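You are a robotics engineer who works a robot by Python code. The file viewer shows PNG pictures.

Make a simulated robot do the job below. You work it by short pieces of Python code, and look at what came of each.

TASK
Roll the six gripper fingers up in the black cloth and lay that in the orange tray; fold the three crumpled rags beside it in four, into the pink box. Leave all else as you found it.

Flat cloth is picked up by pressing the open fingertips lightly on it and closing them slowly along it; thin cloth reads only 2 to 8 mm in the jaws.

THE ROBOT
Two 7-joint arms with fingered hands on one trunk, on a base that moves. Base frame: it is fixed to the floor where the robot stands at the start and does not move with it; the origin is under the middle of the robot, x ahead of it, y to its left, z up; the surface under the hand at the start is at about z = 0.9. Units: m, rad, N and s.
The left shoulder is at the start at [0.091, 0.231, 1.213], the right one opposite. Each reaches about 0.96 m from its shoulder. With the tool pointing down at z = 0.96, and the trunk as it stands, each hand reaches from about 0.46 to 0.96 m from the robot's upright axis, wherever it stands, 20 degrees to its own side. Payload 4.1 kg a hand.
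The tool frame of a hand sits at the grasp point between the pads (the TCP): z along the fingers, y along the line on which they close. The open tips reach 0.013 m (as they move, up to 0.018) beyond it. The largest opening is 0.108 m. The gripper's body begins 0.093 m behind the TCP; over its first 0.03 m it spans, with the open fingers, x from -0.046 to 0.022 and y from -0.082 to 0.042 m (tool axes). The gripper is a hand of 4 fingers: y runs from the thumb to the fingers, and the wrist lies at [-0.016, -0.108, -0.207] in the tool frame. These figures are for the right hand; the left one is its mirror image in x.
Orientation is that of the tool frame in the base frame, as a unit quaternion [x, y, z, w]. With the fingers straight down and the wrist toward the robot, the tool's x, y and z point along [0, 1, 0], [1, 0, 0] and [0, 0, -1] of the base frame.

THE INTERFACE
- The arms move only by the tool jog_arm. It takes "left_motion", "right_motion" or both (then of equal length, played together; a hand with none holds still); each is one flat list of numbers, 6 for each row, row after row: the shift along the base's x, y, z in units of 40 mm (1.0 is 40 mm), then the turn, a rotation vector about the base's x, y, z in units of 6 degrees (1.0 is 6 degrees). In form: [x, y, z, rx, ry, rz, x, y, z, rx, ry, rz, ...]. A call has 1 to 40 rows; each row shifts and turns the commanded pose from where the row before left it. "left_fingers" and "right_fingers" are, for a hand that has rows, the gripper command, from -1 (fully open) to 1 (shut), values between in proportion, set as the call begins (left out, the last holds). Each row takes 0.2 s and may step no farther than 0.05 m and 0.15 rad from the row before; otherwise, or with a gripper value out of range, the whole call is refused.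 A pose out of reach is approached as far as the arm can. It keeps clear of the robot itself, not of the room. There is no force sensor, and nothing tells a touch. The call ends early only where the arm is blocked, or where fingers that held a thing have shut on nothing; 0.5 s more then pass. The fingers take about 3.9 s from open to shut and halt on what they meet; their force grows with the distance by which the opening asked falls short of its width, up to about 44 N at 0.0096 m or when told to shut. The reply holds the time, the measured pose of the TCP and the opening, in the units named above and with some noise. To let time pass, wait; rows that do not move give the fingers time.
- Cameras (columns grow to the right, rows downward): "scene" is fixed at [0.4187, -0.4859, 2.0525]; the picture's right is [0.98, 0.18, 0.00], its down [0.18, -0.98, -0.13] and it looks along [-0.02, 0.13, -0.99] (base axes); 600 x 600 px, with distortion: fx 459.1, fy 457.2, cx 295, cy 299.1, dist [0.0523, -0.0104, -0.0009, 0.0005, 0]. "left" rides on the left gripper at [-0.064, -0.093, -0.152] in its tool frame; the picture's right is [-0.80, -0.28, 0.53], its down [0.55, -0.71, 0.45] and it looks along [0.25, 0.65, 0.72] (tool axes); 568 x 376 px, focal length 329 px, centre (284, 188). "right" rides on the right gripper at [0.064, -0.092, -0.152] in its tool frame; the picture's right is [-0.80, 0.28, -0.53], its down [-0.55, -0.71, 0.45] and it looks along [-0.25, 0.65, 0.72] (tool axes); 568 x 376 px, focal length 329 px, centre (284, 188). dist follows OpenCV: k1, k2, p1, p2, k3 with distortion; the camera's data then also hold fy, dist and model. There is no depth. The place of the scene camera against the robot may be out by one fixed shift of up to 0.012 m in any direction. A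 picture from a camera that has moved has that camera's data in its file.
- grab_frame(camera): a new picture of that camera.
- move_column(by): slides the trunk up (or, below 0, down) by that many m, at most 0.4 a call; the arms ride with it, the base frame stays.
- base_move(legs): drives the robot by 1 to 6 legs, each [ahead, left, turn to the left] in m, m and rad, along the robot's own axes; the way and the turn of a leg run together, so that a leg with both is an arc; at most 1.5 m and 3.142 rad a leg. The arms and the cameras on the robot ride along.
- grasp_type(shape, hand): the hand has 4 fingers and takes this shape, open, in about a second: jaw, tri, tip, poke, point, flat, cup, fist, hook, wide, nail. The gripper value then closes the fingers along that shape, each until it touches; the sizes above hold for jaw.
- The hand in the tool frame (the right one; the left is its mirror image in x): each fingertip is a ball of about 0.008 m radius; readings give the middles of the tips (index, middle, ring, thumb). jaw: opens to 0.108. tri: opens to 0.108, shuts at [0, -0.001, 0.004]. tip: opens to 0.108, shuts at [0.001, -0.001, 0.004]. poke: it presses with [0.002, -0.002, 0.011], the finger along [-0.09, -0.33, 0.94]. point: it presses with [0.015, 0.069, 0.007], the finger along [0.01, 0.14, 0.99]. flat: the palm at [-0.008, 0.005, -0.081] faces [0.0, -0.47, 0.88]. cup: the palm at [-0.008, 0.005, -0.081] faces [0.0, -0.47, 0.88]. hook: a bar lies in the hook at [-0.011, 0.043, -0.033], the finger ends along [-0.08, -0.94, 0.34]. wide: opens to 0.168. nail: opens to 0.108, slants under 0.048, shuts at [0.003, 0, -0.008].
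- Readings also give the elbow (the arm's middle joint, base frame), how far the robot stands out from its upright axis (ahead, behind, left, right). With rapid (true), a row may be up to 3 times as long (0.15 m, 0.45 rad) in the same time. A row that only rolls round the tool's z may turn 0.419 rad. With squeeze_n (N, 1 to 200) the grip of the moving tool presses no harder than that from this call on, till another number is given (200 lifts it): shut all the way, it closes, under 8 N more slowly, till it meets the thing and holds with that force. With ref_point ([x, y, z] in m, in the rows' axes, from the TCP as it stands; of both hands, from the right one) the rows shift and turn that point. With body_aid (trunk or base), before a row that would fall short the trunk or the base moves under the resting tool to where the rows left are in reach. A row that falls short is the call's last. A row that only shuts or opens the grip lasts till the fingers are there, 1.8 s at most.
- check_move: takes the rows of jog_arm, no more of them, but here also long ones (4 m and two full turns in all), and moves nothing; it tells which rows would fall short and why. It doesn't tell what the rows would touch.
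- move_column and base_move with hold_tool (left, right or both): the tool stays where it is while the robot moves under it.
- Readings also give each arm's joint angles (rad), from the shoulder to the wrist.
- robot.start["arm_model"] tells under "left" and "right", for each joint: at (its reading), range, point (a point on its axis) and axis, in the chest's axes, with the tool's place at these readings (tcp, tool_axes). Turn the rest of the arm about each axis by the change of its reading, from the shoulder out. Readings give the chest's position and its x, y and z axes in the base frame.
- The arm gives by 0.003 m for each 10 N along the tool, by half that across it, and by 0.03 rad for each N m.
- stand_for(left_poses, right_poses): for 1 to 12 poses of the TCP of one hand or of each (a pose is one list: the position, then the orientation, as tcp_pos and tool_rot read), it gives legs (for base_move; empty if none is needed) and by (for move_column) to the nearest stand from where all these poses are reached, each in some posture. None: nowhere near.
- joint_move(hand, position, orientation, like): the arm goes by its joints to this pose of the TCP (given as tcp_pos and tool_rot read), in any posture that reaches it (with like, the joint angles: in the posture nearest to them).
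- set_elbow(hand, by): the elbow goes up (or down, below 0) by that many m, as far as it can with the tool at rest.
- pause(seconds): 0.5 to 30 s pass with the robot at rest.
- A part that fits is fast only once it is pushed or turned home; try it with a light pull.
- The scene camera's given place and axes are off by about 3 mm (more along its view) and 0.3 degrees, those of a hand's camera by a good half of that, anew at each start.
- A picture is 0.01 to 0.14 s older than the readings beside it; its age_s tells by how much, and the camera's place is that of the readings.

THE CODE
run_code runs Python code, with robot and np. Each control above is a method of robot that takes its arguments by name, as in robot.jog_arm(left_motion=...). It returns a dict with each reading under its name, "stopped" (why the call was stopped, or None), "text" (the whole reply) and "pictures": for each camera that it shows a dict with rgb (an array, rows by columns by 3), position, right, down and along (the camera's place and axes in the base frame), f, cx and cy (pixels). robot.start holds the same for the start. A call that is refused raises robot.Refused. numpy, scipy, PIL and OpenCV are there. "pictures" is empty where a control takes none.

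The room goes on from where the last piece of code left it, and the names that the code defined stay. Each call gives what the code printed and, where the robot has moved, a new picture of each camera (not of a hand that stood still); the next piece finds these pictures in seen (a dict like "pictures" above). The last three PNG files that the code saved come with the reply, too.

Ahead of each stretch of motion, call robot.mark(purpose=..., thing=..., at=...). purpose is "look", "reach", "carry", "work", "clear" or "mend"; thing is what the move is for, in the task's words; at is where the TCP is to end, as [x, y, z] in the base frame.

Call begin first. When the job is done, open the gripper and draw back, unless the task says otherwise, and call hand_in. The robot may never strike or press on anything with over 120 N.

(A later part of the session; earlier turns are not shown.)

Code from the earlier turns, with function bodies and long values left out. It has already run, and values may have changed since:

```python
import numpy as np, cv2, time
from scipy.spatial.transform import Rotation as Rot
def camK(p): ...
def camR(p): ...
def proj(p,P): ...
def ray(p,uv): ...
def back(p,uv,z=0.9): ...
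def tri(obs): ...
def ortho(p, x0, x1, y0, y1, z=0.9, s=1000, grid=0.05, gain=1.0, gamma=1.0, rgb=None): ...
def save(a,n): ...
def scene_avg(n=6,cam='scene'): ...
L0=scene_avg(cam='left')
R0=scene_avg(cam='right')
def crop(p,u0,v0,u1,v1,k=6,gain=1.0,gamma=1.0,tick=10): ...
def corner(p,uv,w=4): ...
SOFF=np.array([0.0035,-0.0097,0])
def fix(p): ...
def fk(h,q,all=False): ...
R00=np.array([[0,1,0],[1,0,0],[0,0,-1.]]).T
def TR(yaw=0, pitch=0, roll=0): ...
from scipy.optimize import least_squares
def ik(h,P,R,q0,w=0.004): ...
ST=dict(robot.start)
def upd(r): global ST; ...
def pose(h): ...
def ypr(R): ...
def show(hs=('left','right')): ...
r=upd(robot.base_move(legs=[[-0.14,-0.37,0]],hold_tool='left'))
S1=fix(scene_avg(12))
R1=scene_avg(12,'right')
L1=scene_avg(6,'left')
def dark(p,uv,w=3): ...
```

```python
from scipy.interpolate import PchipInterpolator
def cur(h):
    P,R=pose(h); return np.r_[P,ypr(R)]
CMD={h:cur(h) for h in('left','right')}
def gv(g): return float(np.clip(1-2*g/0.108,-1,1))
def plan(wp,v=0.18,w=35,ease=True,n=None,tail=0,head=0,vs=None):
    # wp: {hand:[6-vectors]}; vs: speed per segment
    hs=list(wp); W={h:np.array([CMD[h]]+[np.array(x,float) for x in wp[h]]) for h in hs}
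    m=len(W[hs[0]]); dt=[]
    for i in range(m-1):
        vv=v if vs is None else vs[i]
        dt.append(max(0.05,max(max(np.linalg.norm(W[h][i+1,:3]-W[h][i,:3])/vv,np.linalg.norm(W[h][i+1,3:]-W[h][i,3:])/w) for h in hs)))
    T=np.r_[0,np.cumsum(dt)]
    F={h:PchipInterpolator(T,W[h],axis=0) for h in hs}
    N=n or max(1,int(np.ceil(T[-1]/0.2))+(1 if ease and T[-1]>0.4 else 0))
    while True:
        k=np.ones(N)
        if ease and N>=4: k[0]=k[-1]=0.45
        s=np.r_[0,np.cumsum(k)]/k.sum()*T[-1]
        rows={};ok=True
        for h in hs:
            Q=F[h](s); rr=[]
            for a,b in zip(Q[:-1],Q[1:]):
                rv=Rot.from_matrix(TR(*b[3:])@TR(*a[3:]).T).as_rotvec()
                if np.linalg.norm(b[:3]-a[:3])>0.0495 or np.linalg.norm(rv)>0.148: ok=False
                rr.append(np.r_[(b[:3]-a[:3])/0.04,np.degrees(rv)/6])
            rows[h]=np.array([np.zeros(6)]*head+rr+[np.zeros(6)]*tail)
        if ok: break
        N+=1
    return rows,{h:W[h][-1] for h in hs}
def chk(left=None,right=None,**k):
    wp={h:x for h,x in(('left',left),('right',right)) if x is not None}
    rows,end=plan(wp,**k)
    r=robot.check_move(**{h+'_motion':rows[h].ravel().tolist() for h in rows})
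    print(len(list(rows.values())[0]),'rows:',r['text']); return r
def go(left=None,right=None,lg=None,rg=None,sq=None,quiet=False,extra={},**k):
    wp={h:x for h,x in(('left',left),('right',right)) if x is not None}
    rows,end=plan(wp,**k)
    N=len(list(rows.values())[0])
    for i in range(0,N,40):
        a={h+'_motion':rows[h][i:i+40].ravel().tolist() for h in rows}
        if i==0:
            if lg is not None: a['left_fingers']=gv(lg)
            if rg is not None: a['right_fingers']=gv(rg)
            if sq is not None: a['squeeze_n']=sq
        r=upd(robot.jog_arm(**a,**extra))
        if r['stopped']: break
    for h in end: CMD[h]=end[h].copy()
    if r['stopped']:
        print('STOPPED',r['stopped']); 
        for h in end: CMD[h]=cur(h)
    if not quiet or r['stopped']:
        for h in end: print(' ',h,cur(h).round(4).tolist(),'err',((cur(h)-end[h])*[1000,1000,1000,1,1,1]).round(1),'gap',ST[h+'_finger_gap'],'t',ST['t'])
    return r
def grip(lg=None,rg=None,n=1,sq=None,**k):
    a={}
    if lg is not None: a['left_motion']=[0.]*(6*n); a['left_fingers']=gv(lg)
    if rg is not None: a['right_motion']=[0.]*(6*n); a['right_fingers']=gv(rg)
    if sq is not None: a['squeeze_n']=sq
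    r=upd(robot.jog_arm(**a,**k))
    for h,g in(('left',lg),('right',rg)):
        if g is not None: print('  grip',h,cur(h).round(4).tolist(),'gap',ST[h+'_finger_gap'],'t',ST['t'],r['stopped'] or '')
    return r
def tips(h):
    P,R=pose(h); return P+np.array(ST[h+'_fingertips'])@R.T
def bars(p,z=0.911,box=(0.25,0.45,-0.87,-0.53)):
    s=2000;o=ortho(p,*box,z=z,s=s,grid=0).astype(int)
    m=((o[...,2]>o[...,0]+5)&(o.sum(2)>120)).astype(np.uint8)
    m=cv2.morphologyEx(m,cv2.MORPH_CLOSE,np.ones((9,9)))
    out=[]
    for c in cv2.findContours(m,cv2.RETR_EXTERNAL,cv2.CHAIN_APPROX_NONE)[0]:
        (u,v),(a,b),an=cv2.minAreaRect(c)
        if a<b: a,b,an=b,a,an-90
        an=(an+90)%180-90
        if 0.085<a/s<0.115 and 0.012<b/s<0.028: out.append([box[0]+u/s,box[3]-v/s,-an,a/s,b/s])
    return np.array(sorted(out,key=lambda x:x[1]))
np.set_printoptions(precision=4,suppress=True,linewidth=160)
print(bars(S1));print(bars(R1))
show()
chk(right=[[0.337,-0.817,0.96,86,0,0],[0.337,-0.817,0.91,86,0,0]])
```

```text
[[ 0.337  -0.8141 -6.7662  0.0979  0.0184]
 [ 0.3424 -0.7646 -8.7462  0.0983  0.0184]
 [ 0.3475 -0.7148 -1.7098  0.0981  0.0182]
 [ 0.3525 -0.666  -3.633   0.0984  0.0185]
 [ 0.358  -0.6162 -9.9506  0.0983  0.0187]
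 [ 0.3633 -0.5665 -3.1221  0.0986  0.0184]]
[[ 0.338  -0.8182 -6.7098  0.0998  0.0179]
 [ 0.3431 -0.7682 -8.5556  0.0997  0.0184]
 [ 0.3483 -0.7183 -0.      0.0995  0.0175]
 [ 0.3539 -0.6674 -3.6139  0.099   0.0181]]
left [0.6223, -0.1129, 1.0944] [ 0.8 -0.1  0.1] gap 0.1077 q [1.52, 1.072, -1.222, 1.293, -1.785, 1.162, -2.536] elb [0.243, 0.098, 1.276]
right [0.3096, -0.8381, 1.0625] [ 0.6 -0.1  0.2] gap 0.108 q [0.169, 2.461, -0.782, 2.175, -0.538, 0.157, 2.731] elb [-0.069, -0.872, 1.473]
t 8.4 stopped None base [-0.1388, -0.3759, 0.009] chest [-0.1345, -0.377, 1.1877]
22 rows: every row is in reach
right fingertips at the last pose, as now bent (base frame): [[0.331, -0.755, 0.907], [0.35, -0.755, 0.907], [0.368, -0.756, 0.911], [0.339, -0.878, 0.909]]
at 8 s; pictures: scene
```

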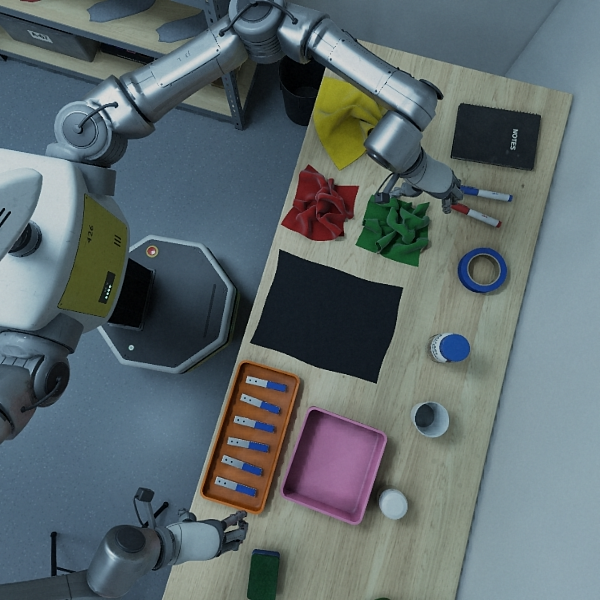

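```python
robot.mark(purpose='reach',thing='first gripper finger',at=[0.338,-0.818,0.907])
upd(robot.grasp_type(shape='nail',hand='right'))
print(ST['right_fingertips'])
go(right=[[0.338,-0.818,0.95,83.3,0,0]],rg=0.028,w=35)
print(ST['right_fingertips']); print(tips('right')); show(['right'])
R2=scene_avg(6,'right'); print(bars(R2))
save(crop(R2,140,130,400,376,k=4,tick=20),'a.png')
```

```text
[[0.0003, 0.057, 0.0038], [-0.0099, -0.0034, -0.0481], [-0.0266, -0.0086, -0.0539], [-0.0078, -0.0613, 0.0019]]
  right [0.3369, -0.8168, 0.9505, 83.119, 0.2288, 0.0138] err [-1.1  1.2  0.5 -0.2  0.2  0. ] gap 0.0281 t 13.2
[[0.0021, 0.0217, -0.0082], [-0.0087, -0.0043, -0.051], [-0.0267, -0.0081, -0.0585], [0.0005, -0.022, -0.0092]]
[[ 0.3374 -0.795   0.9588]
 [ 0.345  -0.8223  1.0015]
 [ 0.3624 -0.8283  1.009 ]
 [ 0.3338 -0.8386  0.9596]]
right [0.3369, -0.8168, 0.9505] [83.1  0.2  0. ] gap 0.0281 q [0.548, 1.689, -0.888, 1.649, -0.742, 1.124, 1.536] elb [0.016, -0.988, 1.235]
t 13.2 stopped None base [-0.1387, -0.3758, 0.009] chest [-0.1337, -0.3768, 1.1876]
[[ 0.3618 -0.5596 -2.2906  0.101   0.0247]]
at 13 s; pictures: scene, right, a.png
```

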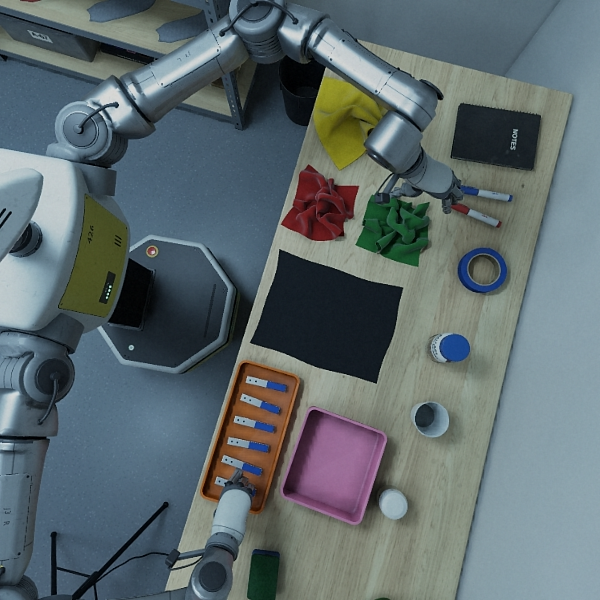

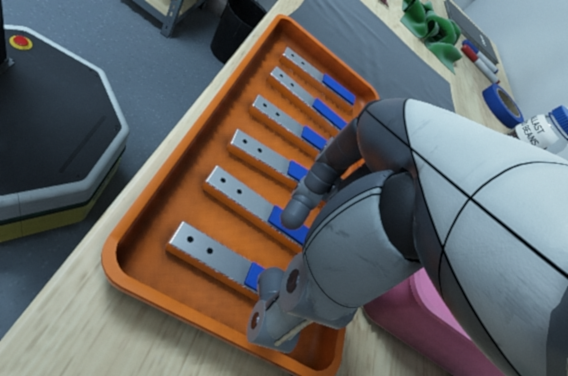

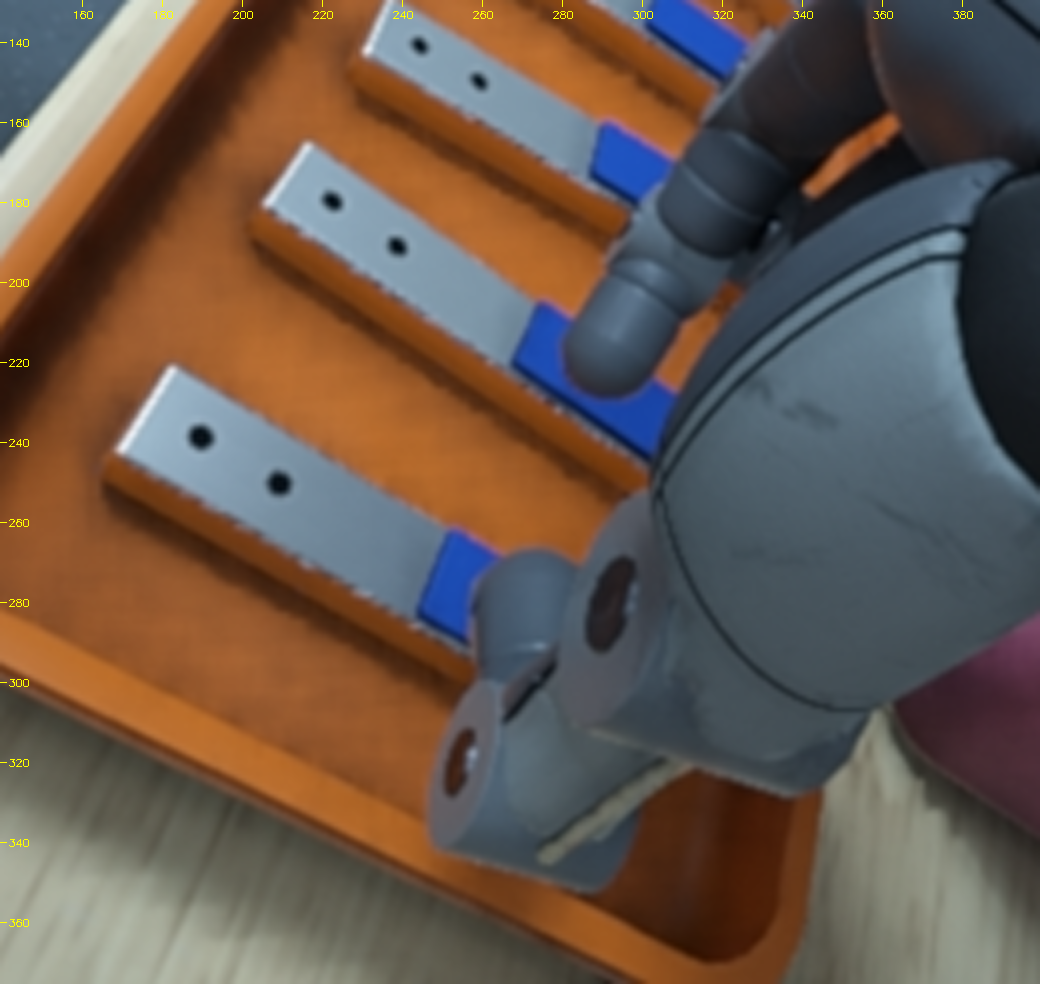

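```python
H=[]
for P in [(0.3275,-0.6655),(0.308,-0.717),(0.3225,-0.7172),(0.3035,-0.762),(0.3175,-0.764),(0.298,-0.8135),(0.312,-0.815)]:
    P3=np.r_[P,.911]
    a=dark(R1,proj(R1,P3)[0],3); b=dark(R2,proj(R2,P3)[0],4)
    X,e=tri([(R1,a),(R2,b)]); print(P,X,np.round(e,2)); H.append((X,dark(S1,proj(S1,P3-[0.002,-0.001,0])[0],2)))
P,R=pose('right')
def inplane(p,uv,h,xt):
    P,R=pose(h); o=R.T@(p['position']-P); d=R.T@ray(p,[uv])[0]; return o+d*(xt-o[0])/d[0]
print(proj(R2,tips('right')))
for uv,xt in [((254,320),0.008),((292,280),0.008),((272,330),-0.002),((250,341),0.008)]: print(uv,inplane(R2,uv,'right',xt))
save(ortho(R2,0.23,0.48,-0.9,-0.5,z=0.911,s=2400,grid=0.02),'a.png')
save(np.hstack([ortho(p,0.23,0.45,-0.89,-0.76,z=0.92,s=2400,grid=0.02) for p in(R1,R2)]),'b.png')
save(crop(R2,80,180,280,376,k=5,tick=20),'c.png')
```

```text
(0.3275, -0.6655) [ 0.3238 -0.6679  0.9166] [1.84 1.47]
(0.308, -0.717) [ 0.3048 -0.7183  0.9165] [1.85 1.69]
(0.3225, -0.7172) [ 0.3187 -0.7185  0.9165] [1.79 1.67]
(0.3035, -0.762) [ 0.3002 -0.7621  0.9164] [1.75 1.86]
(0.3175, -0.764) [ 0.314  -0.7642  0.9163] [1.67 1.82]
(0.298, -0.8135) [ 0.295  -0.8126  0.9164] [1.7  2.19]
(0.312, -0.815) [ 0.3088 -0.8142  0.9161] [1.66 2.18]
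[[293.3504 218.5236]
 [349.8592 239.2692]
 [390.8983 261.5555]
 [273.6752 286.7641]]
(254, 320) [ 0.008  -0.044  -0.0176]
(292, 280) [ 0.008  -0.0311 -0.041 ]
(272, 330) [-0.002  -0.0437 -0.0168]
(250, 341) [ 0.008  -0.0533 -0.021 ]
at 13 s; pictures: a.png, b.png, c.png
```

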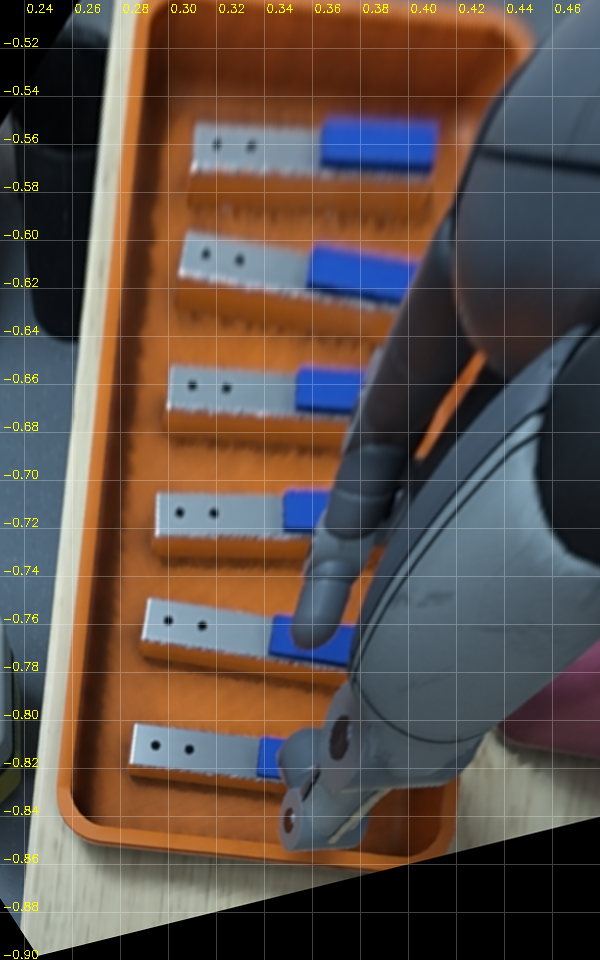

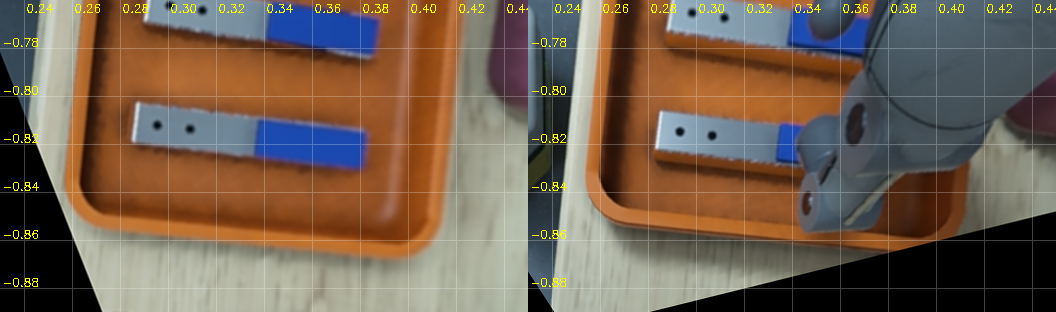

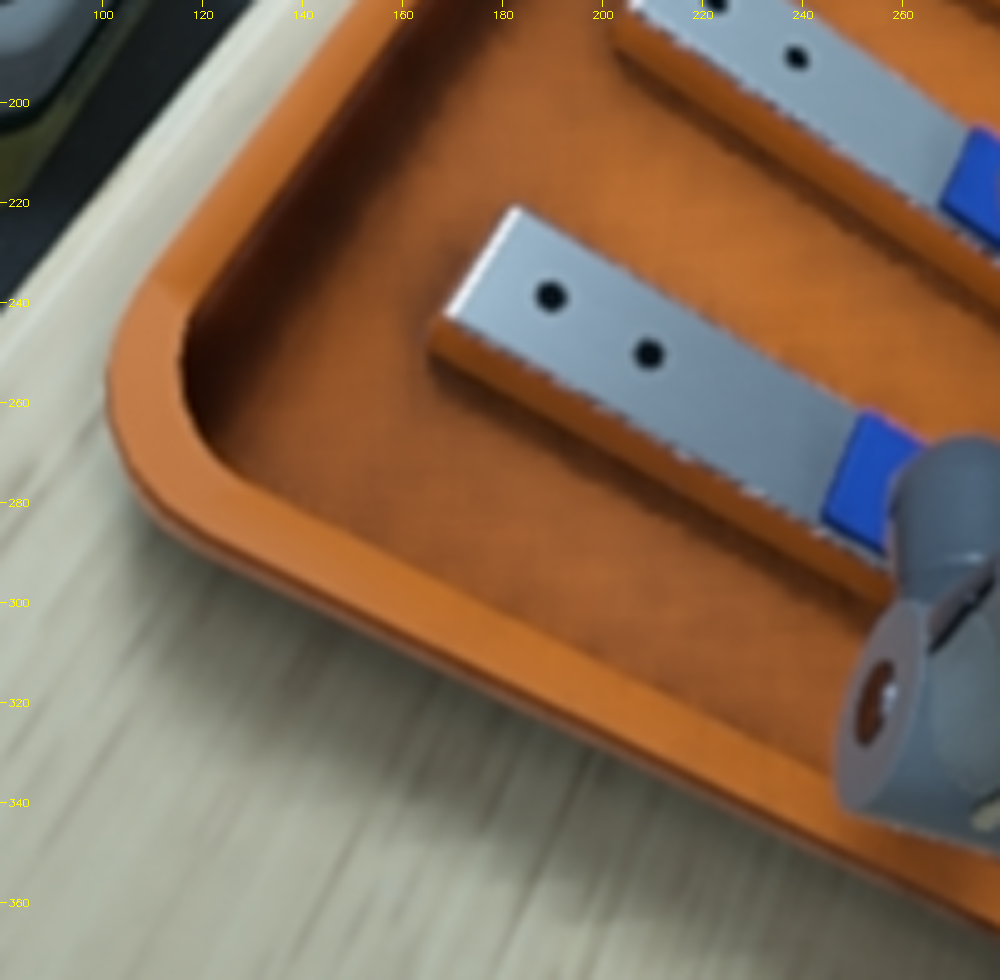

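```python
OBS=[] # (cam name, picture dict (raw), point id, uv)
PT={}; ZP={}
def raw(p):
    q=dict(p); q['position']=np.array(p['position'])-SOFF; return q
S1r=raw(S1)
for i,P in enumerate([(0.3275,-0.6655),(0.308,-0.717),(0.3225,-0.7172),(0.3035,-0.762),(0.3175,-0.764),(0.298,-0.8135),(0.312,-0.815)]):
    P3=np.r_[P,.911]; k='h%d'%i; PT[k]=P3
    OBS+= [('right',R1,k,dark(R1,proj(R1,P3)[0],3)),('right',R2,k,dark(R2,proj(R2,P3)[0],4)),('scene',S1r,k,dark(S1,proj(S1,P3-[0.002,-0.001,0])[0],2))]
for k,P,Pr in [('h7',(0.322,-0.5655),(0.3205,-0.5605)),('h8',(0.336,-0.566),(0.3345,-0.561)),('h9',(0.317,-0.6095),(0.316,-0.606)),('h10',(0.331,-0.612),(0.330,-0.6085))]:
    PT[k]=np.r_[P,.911]
    OBS+=[('right',R2,k,dark(R2,proj(R2,np.r_[Pr,.911])[0],2)),('scene',S1r,k,dark(S1,proj(S1,np.r_[P,.905])[0],2))]
for k,P,cams in [('c1',(0.658,-0.268,.901),[('right',R0),('left',L0),('left',L1)]),('c2',(0.688,-0.207,.901),[('right',R0),('left',L0),('left',L1)]),('c3',(0.629,-0.517,.901),[('right',R0)])]:
    PT[k]=np.array(P); ZP[k]=0.901
    for c,p in cams: OBS.append((c,p,k,corner(p,proj(p,P)[0])))
    OBS.append(('scene',S1r,k,corner(S1,proj(S1,P)[0],3)))
# wood knot near the black cloth
PT['k1']=np.array([0.547,-0.516,0.9]);ZP['k1']=0.9
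OBS+=[('right',R0,'k1',dark(R0,proj(R0,PT['k1'])[0],3)),('scene',S1r,'k1',dark(S1,proj(S1,PT['k1'])[0],2))]
CAL={c:np.zeros(6) for c in('scene','left','right')}
def app(p,x):
    q=dict(p); Rm=camR(p); q['position']=np.array(p['position'])+Rm.T@x[:3]
    Rn=Rot.from_rotvec(x[3:]).as_matrix()@Rm; q['right'],q['down'],q['along']=Rn; return q
def BA():
    ks=list(PT); cs=['scene','left','right']
    def f(x):
        C={c:x[6*i:6*i+6] for i,c in enumerate(cs)}; X={k:x[18+3*i:21+3*i] for i,k in enumerate(ks)}
        r=[(proj(app(p,C[c]),X[k])[0]-uv)/(0.35 if c=='scene' else 0.7) for c,p,k,uv in OBS]
        r+=[C['scene']/([.007]*3+[.004]*3)]+[C[c]/([.002]*3+[.003]*3) for c in cs[1:]]
        r+=[[(X[k][2]-ZP[k])/0.0015] for k in ZP]
        return np.concatenate(r)
    s=least_squares(f,np.r_[np.concatenate([CAL[c] for c in cs]),np.concatenate([PT[k] for k in ks])],x_scale=0.001,loss='soft_l1')
    for i,c in enumerate(cs): CAL[c]=s.x[6*i:6*i+6]
    for i,k in enumerate(ks): PT[k]=s.x[18+3*i:21+3*i]
    print('rms',np.sqrt(np.mean(s.fun[:2*len(OBS)]**2))); print(CAL)
BA(); 
for k in PT: print(k,PT[k])
def pic(c,n=6):
    p=scene_avg(n,c); q=app(p,CAL[c]); q['raw']=p; return q
print(bars(app(S1r,CAL['scene']),z=0.913));print(bars(app(R1,CAL['right']),z=0.913))
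print(proj(app(R2,CAL['right']),tips('right')))
for uv in [(310,190),(320,175),(360,120)]: print(inplane(R2,uv,'right',0.004))
```

```text
rms 0.14362932527247432
{'scene': array([-0.0005,  0.0077, -0.0095,  0.003 ,  0.0008,  0.003 ]), 'left': array([ 0.0008, -0.0004, -0.0003, -0.0003, -0.0007,  0.0003]), 'right': array([ 0.0008,  0.0012, -0.0027,  0.0007, -0.0002,  0.0001])}
h0 [ 0.3239 -0.6673  0.9152]
h1 [ 0.3047 -0.7183  0.9151]
h2 [ 0.3187 -0.7184  0.9151]
h3 [ 0.3001 -0.7625  0.9147]
h4 [ 0.3139 -0.7647  0.9148]
h5 [ 0.2948 -0.8137  0.9144]
h6 [ 0.3088 -0.8154  0.9143]
h7 [ 0.3199 -0.5678  0.9156]
h8 [ 0.3341 -0.5682  0.9154]
h9 [ 0.3154 -0.6123  0.9153]
h10 [ 0.3293 -0.6151  0.9155]
c1 [ 0.6567 -0.2686  0.901 ]
c2 [ 0.686  -0.208   0.9009]
c3 [ 0.6279 -0.5198  0.9006]
k1 [ 0.5457 -0.5178  0.8996]
[[ 0.3351 -0.8192 -6.4416  0.0988  0.0184]
 [ 0.3406 -0.7693 -8.5308  0.0989  0.0184]
 [ 0.3457 -0.7192 -1.1691  0.0986  0.0184]
 [ 0.3504 -0.6701 -3.1364  0.0992  0.0187]
 [ 0.3557 -0.6199 -9.6375  0.099   0.0188]
 [ 0.361  -0.5699 -2.7263  0.0991  0.0183]]
[[ 0.3354 -0.8187 -7.125   0.0998  0.0179]
 [ 0.3405 -0.769  -8.6732  0.0996  0.0182]
 [ 0.3458 -0.7186 -0.9548  0.0996  0.0178]
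 [ 0.3513 -0.6683 -3.5763  0.0989  0.018 ]]
[[291.8257 215.9173]
 [346.8552 235.5711]
 [387.0472 257.3567]
 [272.2191 282.6065]]
[ 0.004   0.0351 -0.0219]
[ 0.004   0.0433 -0.0286]
[ 0.004   0.0698 -0.0568]
at 13 s; pictures: none, as the robot has not moved
```

```python
BARS=[(0.3353,-0.8188,-6.8),(0.3405,-0.769,-8.6),(0.3457,-0.7188,-1.0),(0.3508,-0.669,-3.3),(0.3557,-0.619,-9.6),(0.361,-0.5692,-2.7)]
upd(robot.grasp_type(shape='tri',hand='right'))
print(ST['right_fingertips'])
CMD['right']=CMD['right']+[-0.0011,0.0012,0.0005,-0.2,0.2,0]
go(right=[[0.3362,-0.8185,0.943,83.2,0,0]],rg=0.028,n=12)
print(ST['right_fingertips']); print(tips('right'))
R3=pic('right')
save(crop(R3,140,130,400,376,k=4,tick=20),'a.png')
```

```text
[[0.0081, 0.0612, 0.0042], [-0.0114, 0.0552, 0.0038], [-0.0267, -0.0081, -0.0585], [-0.0068, -0.06, 0.0013]]
  right [0.3366, -0.8196, 0.9428, 83.5765, -0.2225, -0.1273] err [ 0.4 -1.1 -0.2  0.4 -0.2 -0.1] gap 0.027 t 18.3
[[0.0084, 0.0215, 0.0052], [-0.0089, 0.0223, 0.0042], [-0.0275, -0.0082, -0.0599], [-0.0014, -0.0224, 0.0033]]
[[ 0.3307 -0.7973  0.9375]
 [ 0.3479 -0.7985  0.9385]
 [ 0.3629 -0.8306  1.0028]
 [ 0.3355 -0.842   0.9396]]
at 18 s; pictures: scene, right, a.png
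```

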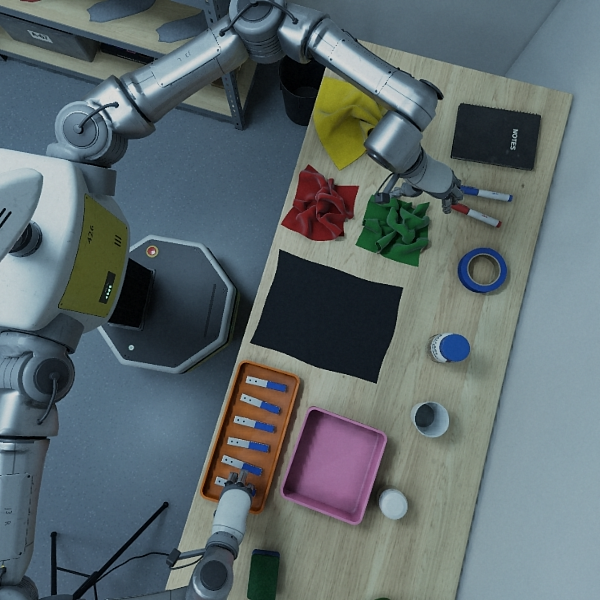

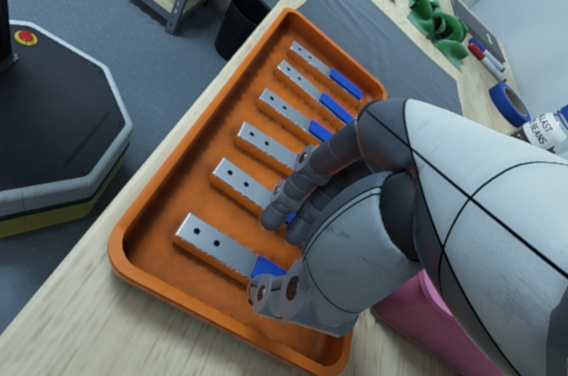

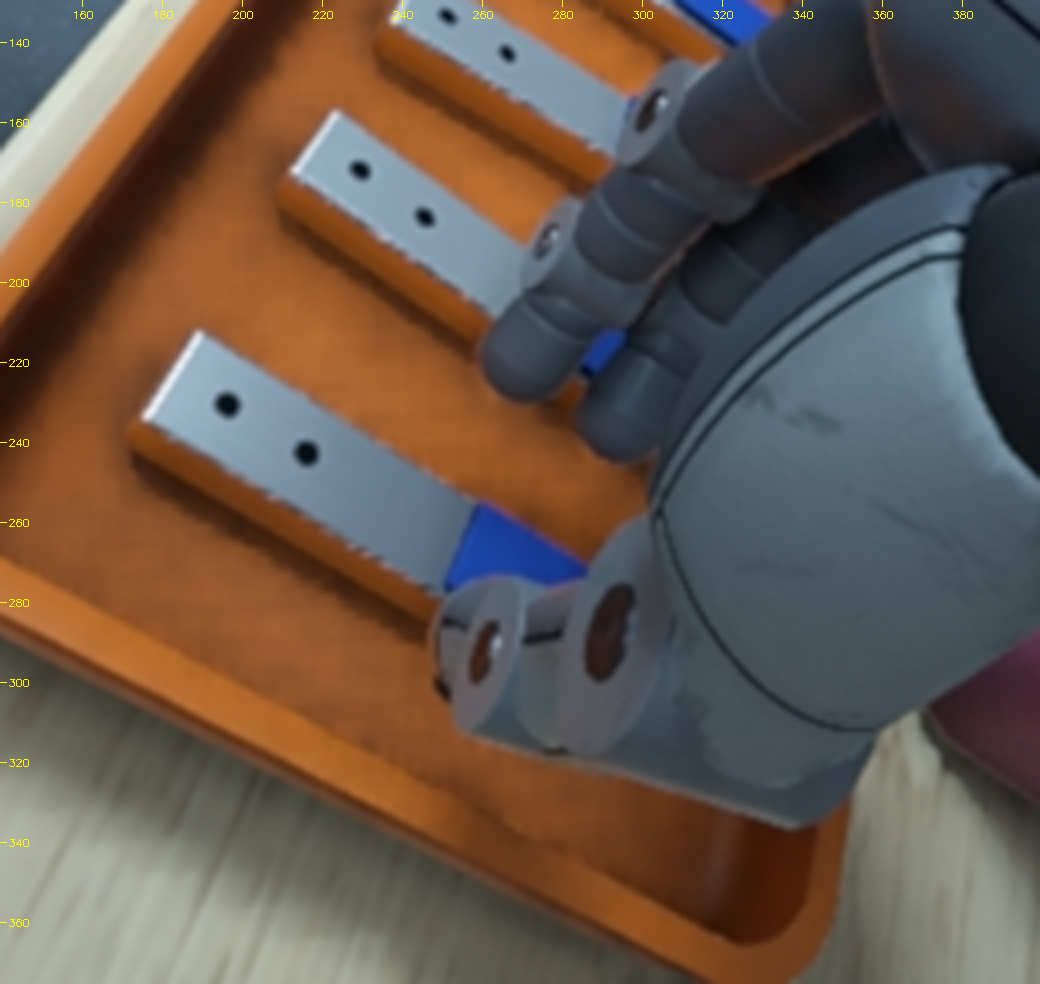

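```python
CMD['right']=cur('right')
go(right=[[0.3362,-0.8188,0.9185,83.2,1.8,0]],v=0.04)
print(ST['right_fingertips']); print(tips('right'))
R4=pic('right')
save(crop(R4,180,130,400,350,k=4,tick=20),'a.png')
```

```text
right [0.3359, -0.8185, 0.9189, 83.2321, 1.6018, 0.0947] err [-0.3  0.3  0.4  0.  -0.2  0.1] gap 0.027 t 19.7
[[0.0084, 0.0215, 0.0052], [-0.0089, 0.0223, 0.0042], [-0.0275, -0.0082, -0.0599], [-0.0014, -0.0224, 0.0033]]
[[ 0.3301 -0.796   0.9143]
 [ 0.3474 -0.7973  0.9153]
 [ 0.3621 -0.8316  0.9785]
 [ 0.3347 -0.8408  0.915 ]]
at 20 s; pictures: scene, right, a.png
```

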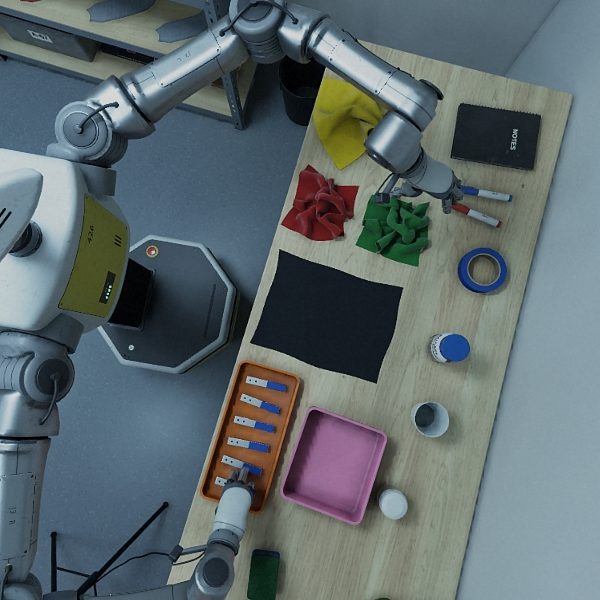

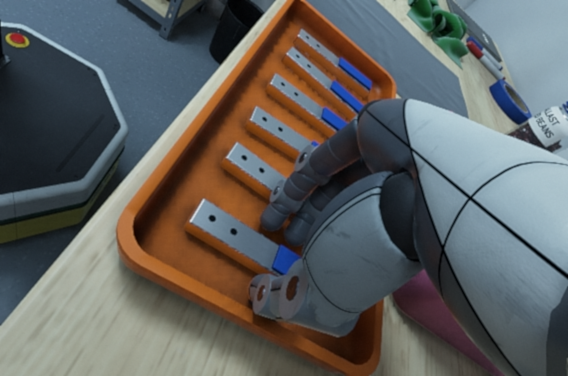

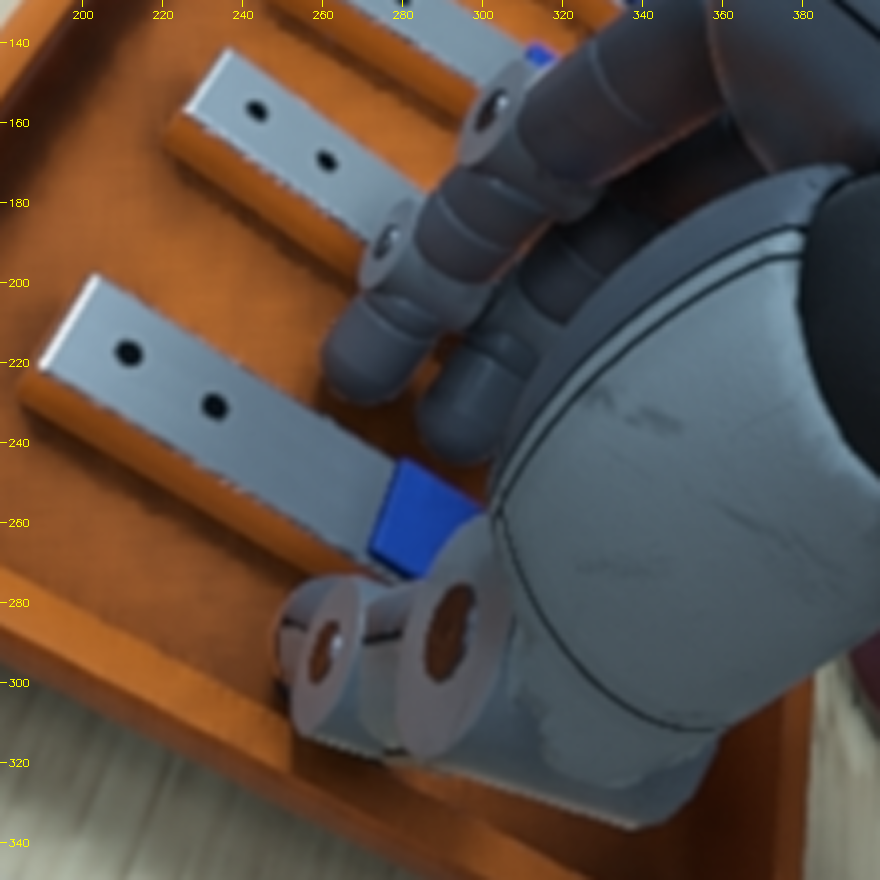

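```python
go(right=[[0.3362,-0.8188,0.916,83.2,1.8,0]],v=0.02)
print(ST['right_fingertips']); print(tips('right'))
```

```text
right [0.3359, -0.8185, 0.9181, 83.1191, 1.8372, -0.0044] err [-0.3  0.3  2.1 -0.1  0.  -0. ] gap 0.0273 t 20.4
[[0.0084, 0.0215, 0.0052], [-0.0087, 0.0215, 0.0054], [-0.0275, -0.0082, -0.0599], [-0.0014, -0.0224, 0.0033]]
[[ 0.3302 -0.796   0.9136]
 [ 0.3471 -0.798   0.9134]
 [ 0.362  -0.8318  0.9777]
 [ 0.3346 -0.8408  0.9141]]
at 20 s; pictures: scene
```

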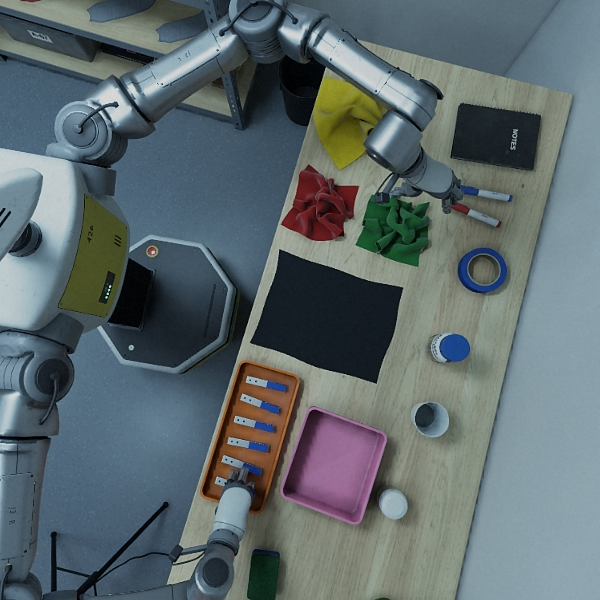

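```python
go(right=[[0.3362,-0.8188,0.9172,83.2,1.8,0]],rg=0,sq=12,n=1,tail=3)
print(ST['right_fingertips'])
robot.mark(purpose='carry',thing='first gripper finger onto the black cloth',at=[0.42,-0.366,0.915])
go(right=[[0.3362,-0.8188,0.955,83.2,1.8,0]],v=0.05)
print(ST['right_fingertips'])
R5=pic('right')
save(crop(R5,140,130,400,376,k=4,tick=20),'a.png')
S2=pic('scene')
CC=[back(S2,[corner(S2,proj(S2,P)[0],3)],0.901)[0] for P in [(0.331,-0.228,.9),(0.657,-0.2686,.9),(0.628,-0.52,.9),(0.302,-0.477,.9)]]
print(np.array(CC))
```

```text
right [0.336, -0.819, 0.918, 83.2321, 1.6018, 0.0947] err [-0.2 -0.2  0.8  0.  -0.2  0.1] gap 0.014 t 21.7
[[0.0096, 0.0118, 0.0042], [-0.0098, 0.0134, 0.0042], [-0.027, -0.0068, -0.0635], [-0.0003, -0.0171, 0.0033]]
  right [0.3359, -0.8187, 0.9558, 83.2319, 1.7162, 0.1015] err [-0.3  0.1  0.8  0.  -0.1  0.1] gap 0.0132 t 23.3
[[0.0089, 0.0124, 0.0043], [-0.0085, 0.012, 0.0038], [-0.0272, -0.0033, -0.0712], [-0.0003, -0.0171, 0.0033]]
[[ 0.3276 -0.2261  0.901 ]
 [ 0.6568 -0.2685  0.901 ]
 [ 0.6279 -0.5201  0.901 ]
 [ 0.2991 -0.4768  0.901 ]]
at 23 s; pictures: scene, right, a.png
```

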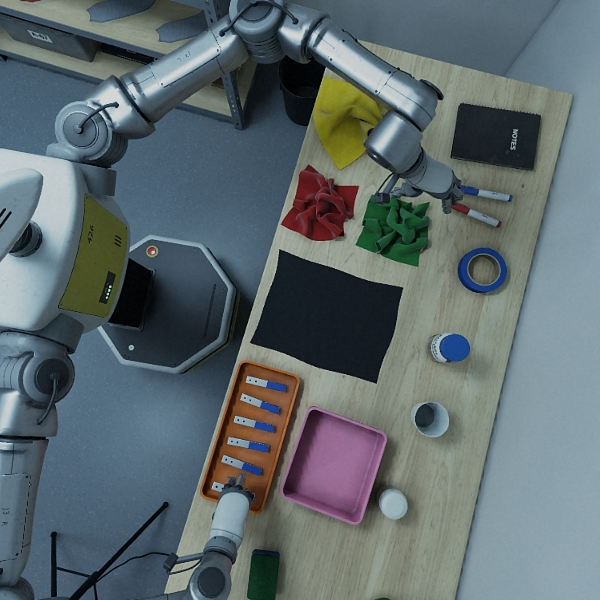

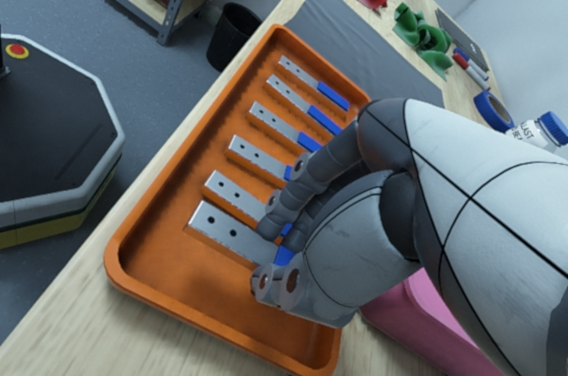

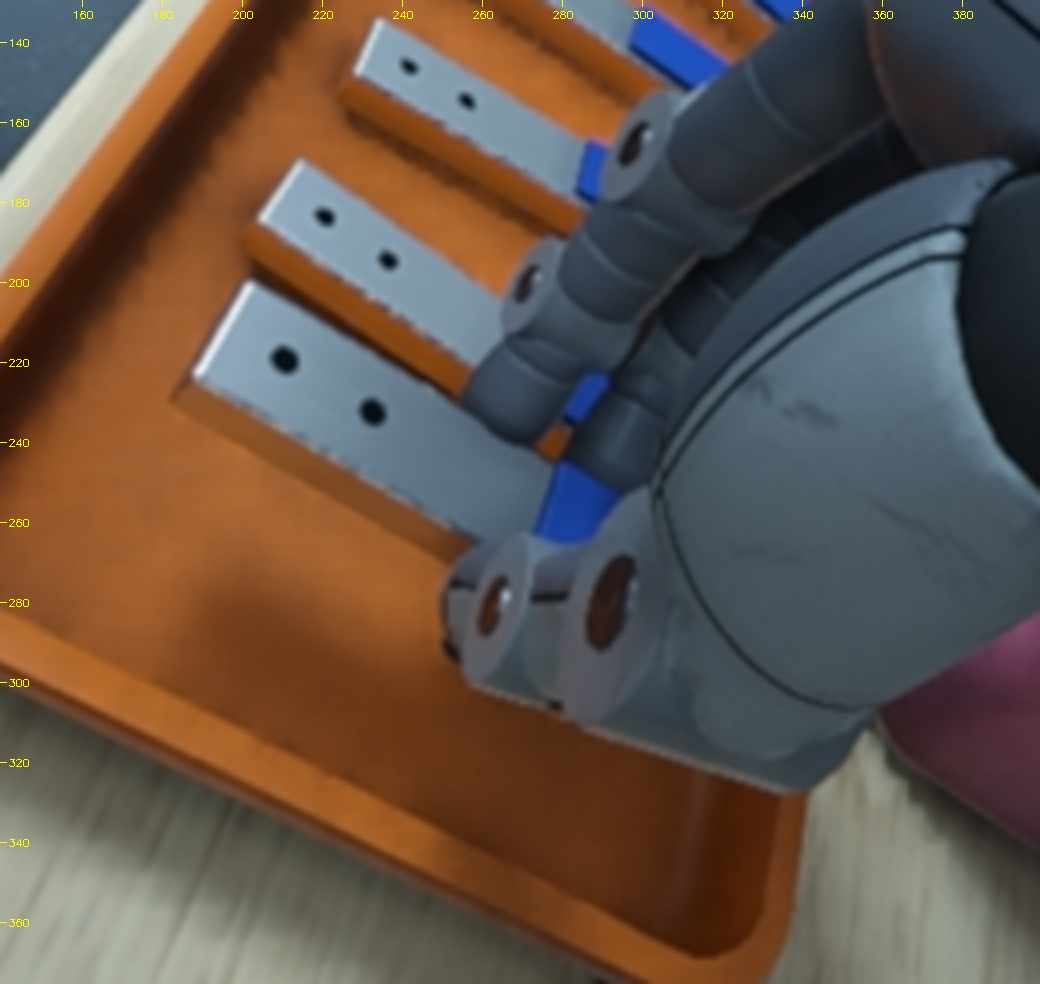

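```python
CY=-7.4
U=np.array([np.cos(np.radians(CY)),np.sin(np.radians(CY)),0]);V=np.array([-U[1],U[0],0]);O=np.array([0.317,-0.353,0])
def C(u,v,z,yaw=0,pitch=0,roll=0): return np.r_[O+u*U+v*V+[0,0,z],CY+yaw,pitch,roll]
print(C(.104,0,.9),C(.124,0,.9))
for pit in(1.8,20,-18):
    chk(right=[[0.35,-0.75,0.975,70,1.8,0],C(.11,-0.04,0.965,5,pit*.8),C(.114,0,0.94,0,pit),C(.114,0,0.915,0,pit)],w=40)
ch=np.array(ST['chest position'])
for pit in(1.8,20,-18):
    for q0 in([0.9,0.8,-1.4,2.1,0.3,-1.4,1.8],[1.3,1.1,-1.4,1.8,-1.9,1.0,-1.9]):
        q,e,pts=ik('right',C(.114,0,0.915)[:3]-ch,TR(CY,pit),np.array(q0));print(pit,q.round(2),round(e,4),(pts[3]+ch).round(2))
```

```text
[ 0.4201 -0.3664  0.9    -7.4     0.      0.    ] [ 0.44  -0.369  0.9   -7.4    0.     0.   ]
15 rows: right hand would fall short: row 8, 9, 10, 11, 12 (row 8: joint 6, 7 at its end (1 is at the shoulder); short by 0.013 m and 0.052 rad; another posture of the arm reaches the last pose; with body_aid the robot looks for a place from which the rows are in reach)
right fingertips at the last pose, as now bent (base frame): [[0.443, -0.36, 0.912], [0.44, -0.378, 0.912], [0.42, -0.393, 0.986], [0.413, -0.365, 0.912]]
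15 rows: right hand would fall short: row 10, 11, 12, 13, 14 (row 10: joint 5, 6, 7 at its end (1 is at the shoulder); short by 0.025 m and 0.105 rad; another posture of the arm reaches the last pose; with body_aid the robot looks for a place from which the rows are in reach)
right fingertips at the last pose, as now bent (base frame): [[0.443, -0.36, 0.916], [0.441, -0.378, 0.916], [0.398, -0.39, 0.981], [0.415, -0.365, 0.907]]
15 rows: right hand would fall short: row 8, 9, 10, 11, 12, 13 (row 8: joint 6, 7 at its end (1 is at the shoulder); short by 0.035 m and 0.14 rad; another posture of the arm reaches the last pose; with body_aid the robot looks for a place from which the rows are in reach)
right fingertips at the last pose, as now bent (base frame): [[0.441, -0.36, 0.908], [0.438, -0.377, 0.908], [0.444, -0.396, 0.984], [0.412, -0.365, 0.918]]
1.8 [ 1.52  0.61 -1.69  2.15  0.76 -1.52  2.13] 0.0001 [ 0.33 -0.7   1.21]
1.8 [ 1.81  0.54 -1.79  1.83 -2.09  1.24 -1.17] 0.0 [ 0.32 -0.64  1.31]
20 [ 0.43 -0.05 -0.8   1.97 -0.58 -1.71  0.85] 0.0001 [ 0.11 -0.56  0.85]
20 [ 1.96  0.34 -1.99  1.95 -2.32  1.39 -0.72] 0.0 [ 0.31 -0.55  1.34]
-18 [ 1.57  0.64 -1.62  2.    1.19 -1.31  1.89] 0.0 [ 0.33 -0.7   1.24]
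-18 [ 1.68  0.61 -1.66  1.6  -1.73  1.18 -1.62] 0.0 [ 0.33 -0.68  1.27]
at 23 s; pictures: scene
```

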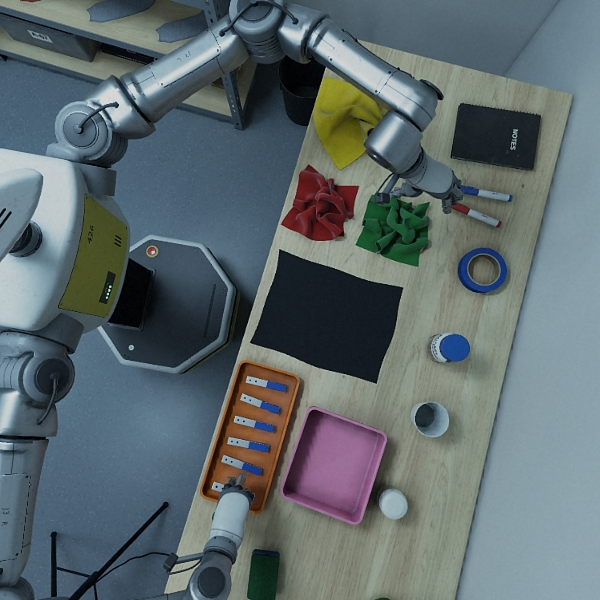

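```python
def chest():
    return np.array(ST['chest position']),np.array(ST['chest axes']).T
def ikw(h,x,q0,w=0.004):
    c,A=chest(); q,e,pts=ik(h,A.T@(np.array(x[:3])-c),A.T@TR(*x[3:]),np.array(q0,float),w); return q,e,pts@A.T+c
def fkw(h,q):
    c,A=chest(); P,R,pts,_=fk(h,q,True); return np.r_[A@P+c,ypr(A@R)],pts@A.T+c
show(['right'])
qa=np.array(ST['right_joint angles']); print(fkw('right',qa)[0])
qb,e,pts=ikw('right',C(.124,0,0.99,0,1.8),[1.52,0.61,-1.69,2.15,0.76,-1.52,2.13]); print(qb,e)
for s in np.linspace(0,1,11):
    x,pts=fkw('right',qa+(qb-qa)*s); print(x.round(3),pts[3].round(2),pts[5].round(2))
for b in BARS[1:]:
    print(ikw('right',[b[0],b[1],0.918,90+b[2],1.8,0],[0.7,1.5,-1.1,1.8,2.3,-1.0,-1.4])[:2])
```

```text
right [0.3359, -0.8187, 0.9558] [83.2  1.7  0.1] gap 0.0132 q [0.565, 1.707, -0.923, 1.646, -0.689, 1.126, 1.497] elb [0.014, -0.988, 1.241]
t 23.3 stopped None base [-0.1388, -0.3758, 0.009] chest [-0.1335, -0.377, 1.1878]
[ 0.3322 -0.8168  0.9585 83.1645  1.6589 -0.0841]
[ 1.715   0.6917 -1.6875  2.1926  0.9476 -1.4639  2.1194] 5.3896537389902916e-05
[ 0.332 -0.817  0.958 83.164  1.659 -0.084] [ 0.01 -0.99  1.24] [ 0.33 -0.93  1.16]
[ 0.401 -0.734  0.98  74.716 14.824 -4.092] [ 0.05 -0.98  1.22] [ 0.36 -0.89  1.15]
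[ 0.458 -0.66   1.013 64.599 26.686 -1.852] [ 0.08 -0.97  1.2 ] [ 0.39 -0.84  1.15]
[ 0.503 -0.593  1.046 51.362 34.712  6.486] [ 0.12 -0.96  1.19] [ 0.41 -0.78  1.15]
[ 0.535 -0.533  1.07  36.16  36.752 18.343] [ 0.16 -0.93  1.18] [ 0.42 -0.72  1.16]
[ 0.553 -0.477  1.08  22.915 32.692 28.432] [ 0.2  -0.9   1.19] [ 0.43 -0.65  1.17]
[ 0.556 -0.425  1.074 13.815 24.692 33.128] [ 0.24 -0.87  1.2 ] [ 0.42 -0.59  1.18]
[ 0.542 -0.383  1.056  7.806 15.437 31.949] [ 0.27 -0.83  1.21] [ 0.41 -0.52  1.19]
[ 0.514 -0.356  1.03   2.895  7.238 25.477] [ 0.29 -0.79  1.24] [ 0.39 -0.47  1.19]
[ 0.478 -0.351  1.005 -2.214  2.13  14.443] [ 0.31 -0.75  1.26] [ 0.36 -0.41  1.2 ]
[ 0.44  -0.369  0.99  -7.397  1.794 -0.001] [ 0.32 -0.7   1.29] [ 0.32 -0.37  1.19]
(array([ 0.2191,  1.4282, -0.208 ,  2.0276,  1.9882, -1.2016, -0.9476]), np.float64(1.2436625600419292e-05))
(array([ 0.4134,  1.4035, -0.4047,  2.0711,  1.9882, -1.1967, -0.9491]), np.float64(1.4255122793596133e-05))
(array([ 0.5064,  1.361 , -0.5096,  2.1565,  1.885 , -1.1172, -0.7682]), np.float64(2.42278284428079e-05))
(array([ 0.5678,  1.3005, -0.5953,  2.25  ,  1.6943, -1.0375, -0.4852]), np.float64(4.4627745110061275e-05))
(array([ 0.7439,  1.2243, -0.766 ,  2.2342,  1.696 , -1.0366, -0.4947]), np.float64(4.1308664357631894e-05))
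at 23 s; pictures: none, as the robot has not moved
```

```python
def jmove(h,x,like):
    r=upd(robot.joint_move(hand=h,position=[float(a) for a in x[:3]],orientation=Rot.from_matrix(TR(*x[3:])).as_quat().tolist(),like=[float(a) for a in like]))
    CMD[h]=cur(h); show([h]); return r
go(right=[[0.338,-0.812,1.0,82,1.8,0]],v=0.12)
xb=C(.124,0,0.975,0,1.8)
qb,e,pts=ikw('right',xb,qb)
jmove('right',xb,qb)
R6=pic('right'); print(ST['right_fingertips'])
save(crop(R6,140,130,400,376,k=4,tick=20),'a.png')
```

```text
right [0.3371, -0.8117, 1.0007, 81.8497, 1.7071, 0.2366] err [-0.9  0.3  0.7 -0.2 -0.1  0.2] gap 0.0132 t 24.2
Traceback (most recent call last):
  File "code20", line 8, in <module>
    jmove('right',xb,qb)
    ~~~~~^^^^^^^^^^^^^^^
  File "code20", line 3, in jmove
    r=upd(robot.joint_move(hand=h,position=[float(a) for a in x[:3]],orientation=Rot.from_matrix(TR(*x[3:])).as_quat().tolist(),like=[float(a) for a in like]))
          ~~~~~~~~~~~~~~~~^^^^^^^^^^^^^^^^^^^^^^^^^^^^^^^^^^^^^^^^^^^^^^^^^^^^^^^^^^^^^^^^^^^^^^^^^^^^^^^^^^^^^^^^^^^^^^^^^^^^^^^^^^^^^^^^^^^^^^^^^^^^^^^^^^^^
Refused: it found no way there; nothing moved
at 24 s; pictures: scene, right
```

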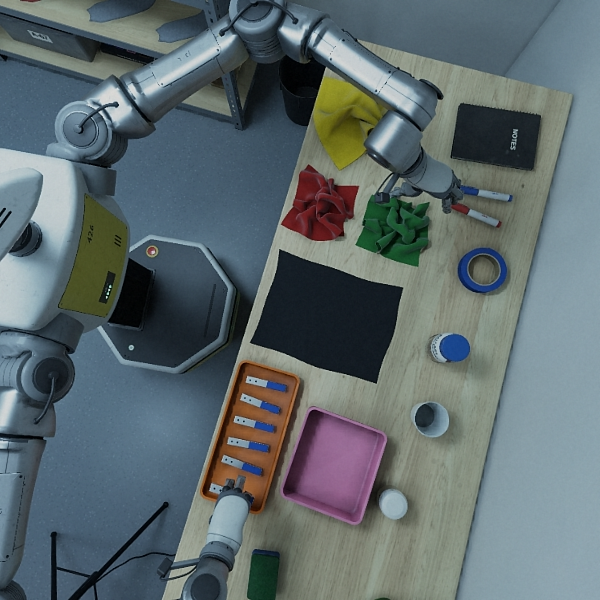

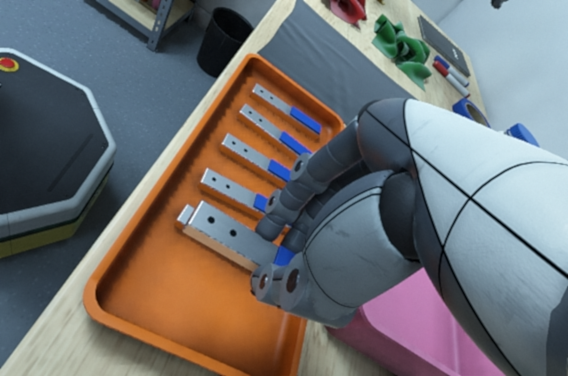

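```python
show(['right'])
CMD['right']=cur('right')
qa=np.array(ST['right_joint angles'])
path=[fkw('right',qa+(qb-qa)*s)[0] for s in np.linspace(0,1,11)[1:]]
for x in path: print(x.round(3))
a=cur('right')[:3];b=xb[:3]
print('dev',max(np.linalg.norm(np.cross(x[:3]-a,(b-a)/np.linalg.norm(b-a))) for x in path))
def q_chk(h,path,**k):
    rows,end=plan({h:path},**k)
    r=robot.check_move(**{h+'_motion':rows[h].ravel().tolist()}); return len(rows[h]),r['text'].split('\n')[0][:170]
print(q_chk('right',path+[C(.124,0,0.915,0,1.8)],w=35))
for pm in(15,25,35):
  for ym in(35,50):
    for rm in (0,15):
        pa=[[0.42,-0.62,1.03,ym,pm,rm],[0.45,-0.46,1.02,10,pm*.6,rm],C(.124,0,0.96,0,1.8),C(.124,0,0.915,0,1.8)]
        print(pm,ym,rm,q_chk('right',pa,w=35))
```

```text
right [0.3371, -0.8117, 1.0007] [81.8  1.7  0.2] gap 0.0132 q [0.618, 1.751, -0.892, 1.672, -0.675, 1.168, 1.581] elb [0.009, -0.986, 1.26]
t 24.2 stopped None base [-0.1388, -0.3758, 0.009] chest [-0.1337, -0.3767, 1.1878]
[ 0.399 -0.729  1.021 74.16  15.459 -3.413]
[ 0.453 -0.655  1.049 64.376 27.656 -0.756]
[ 0.497 -0.591  1.076 51.06  35.782  7.998]
[ 0.53  -0.532  1.094 35.54  37.696 20.205]
[ 0.55  -0.477  1.097 22.073 33.376 30.335]
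[ 0.554 -0.426  1.084 12.926 25.126 34.771]
[ 0.542 -0.383  1.058  6.965 15.7   33.195]
[ 0.515 -0.357  1.025  2.186  7.408 26.297]
[ 0.478 -0.351  0.994 -2.659  2.24  14.849]
[ 0.44  -0.369  0.975 -7.397  1.794 -0.001]
dev 0.17582271700023916
(27, 'every row is in reach')
15 35 0 (17, 'right hand would fall short: row 11, 12, 13, 14, 15 (row 11: joint 5, 6, 7 at its end (1 is at the shoulder); short by 0.01 m and 0.035 rad; another posture of the arm re')
15 35 15 (21, 'every row is in reach')
15 50 0 (17, 'every row is in reach')
15 50 15 (20, 'every row is in reach')
25 35 0 (19, 'every row is in reach')
25 35 15 (22, 'every row is in reach')
25 50 0 (18, 'every row is in reach')
25 50 15 (21, 'every row is in reach')
35 35 0 (22, 'every row is in reach')
35 35 15 (23, 'every row is in reach')
35 50 0 (21, 'every row is in reach')
35 50 15 (23, 'every row is in reach')
at 24 s; pictures: scene
```

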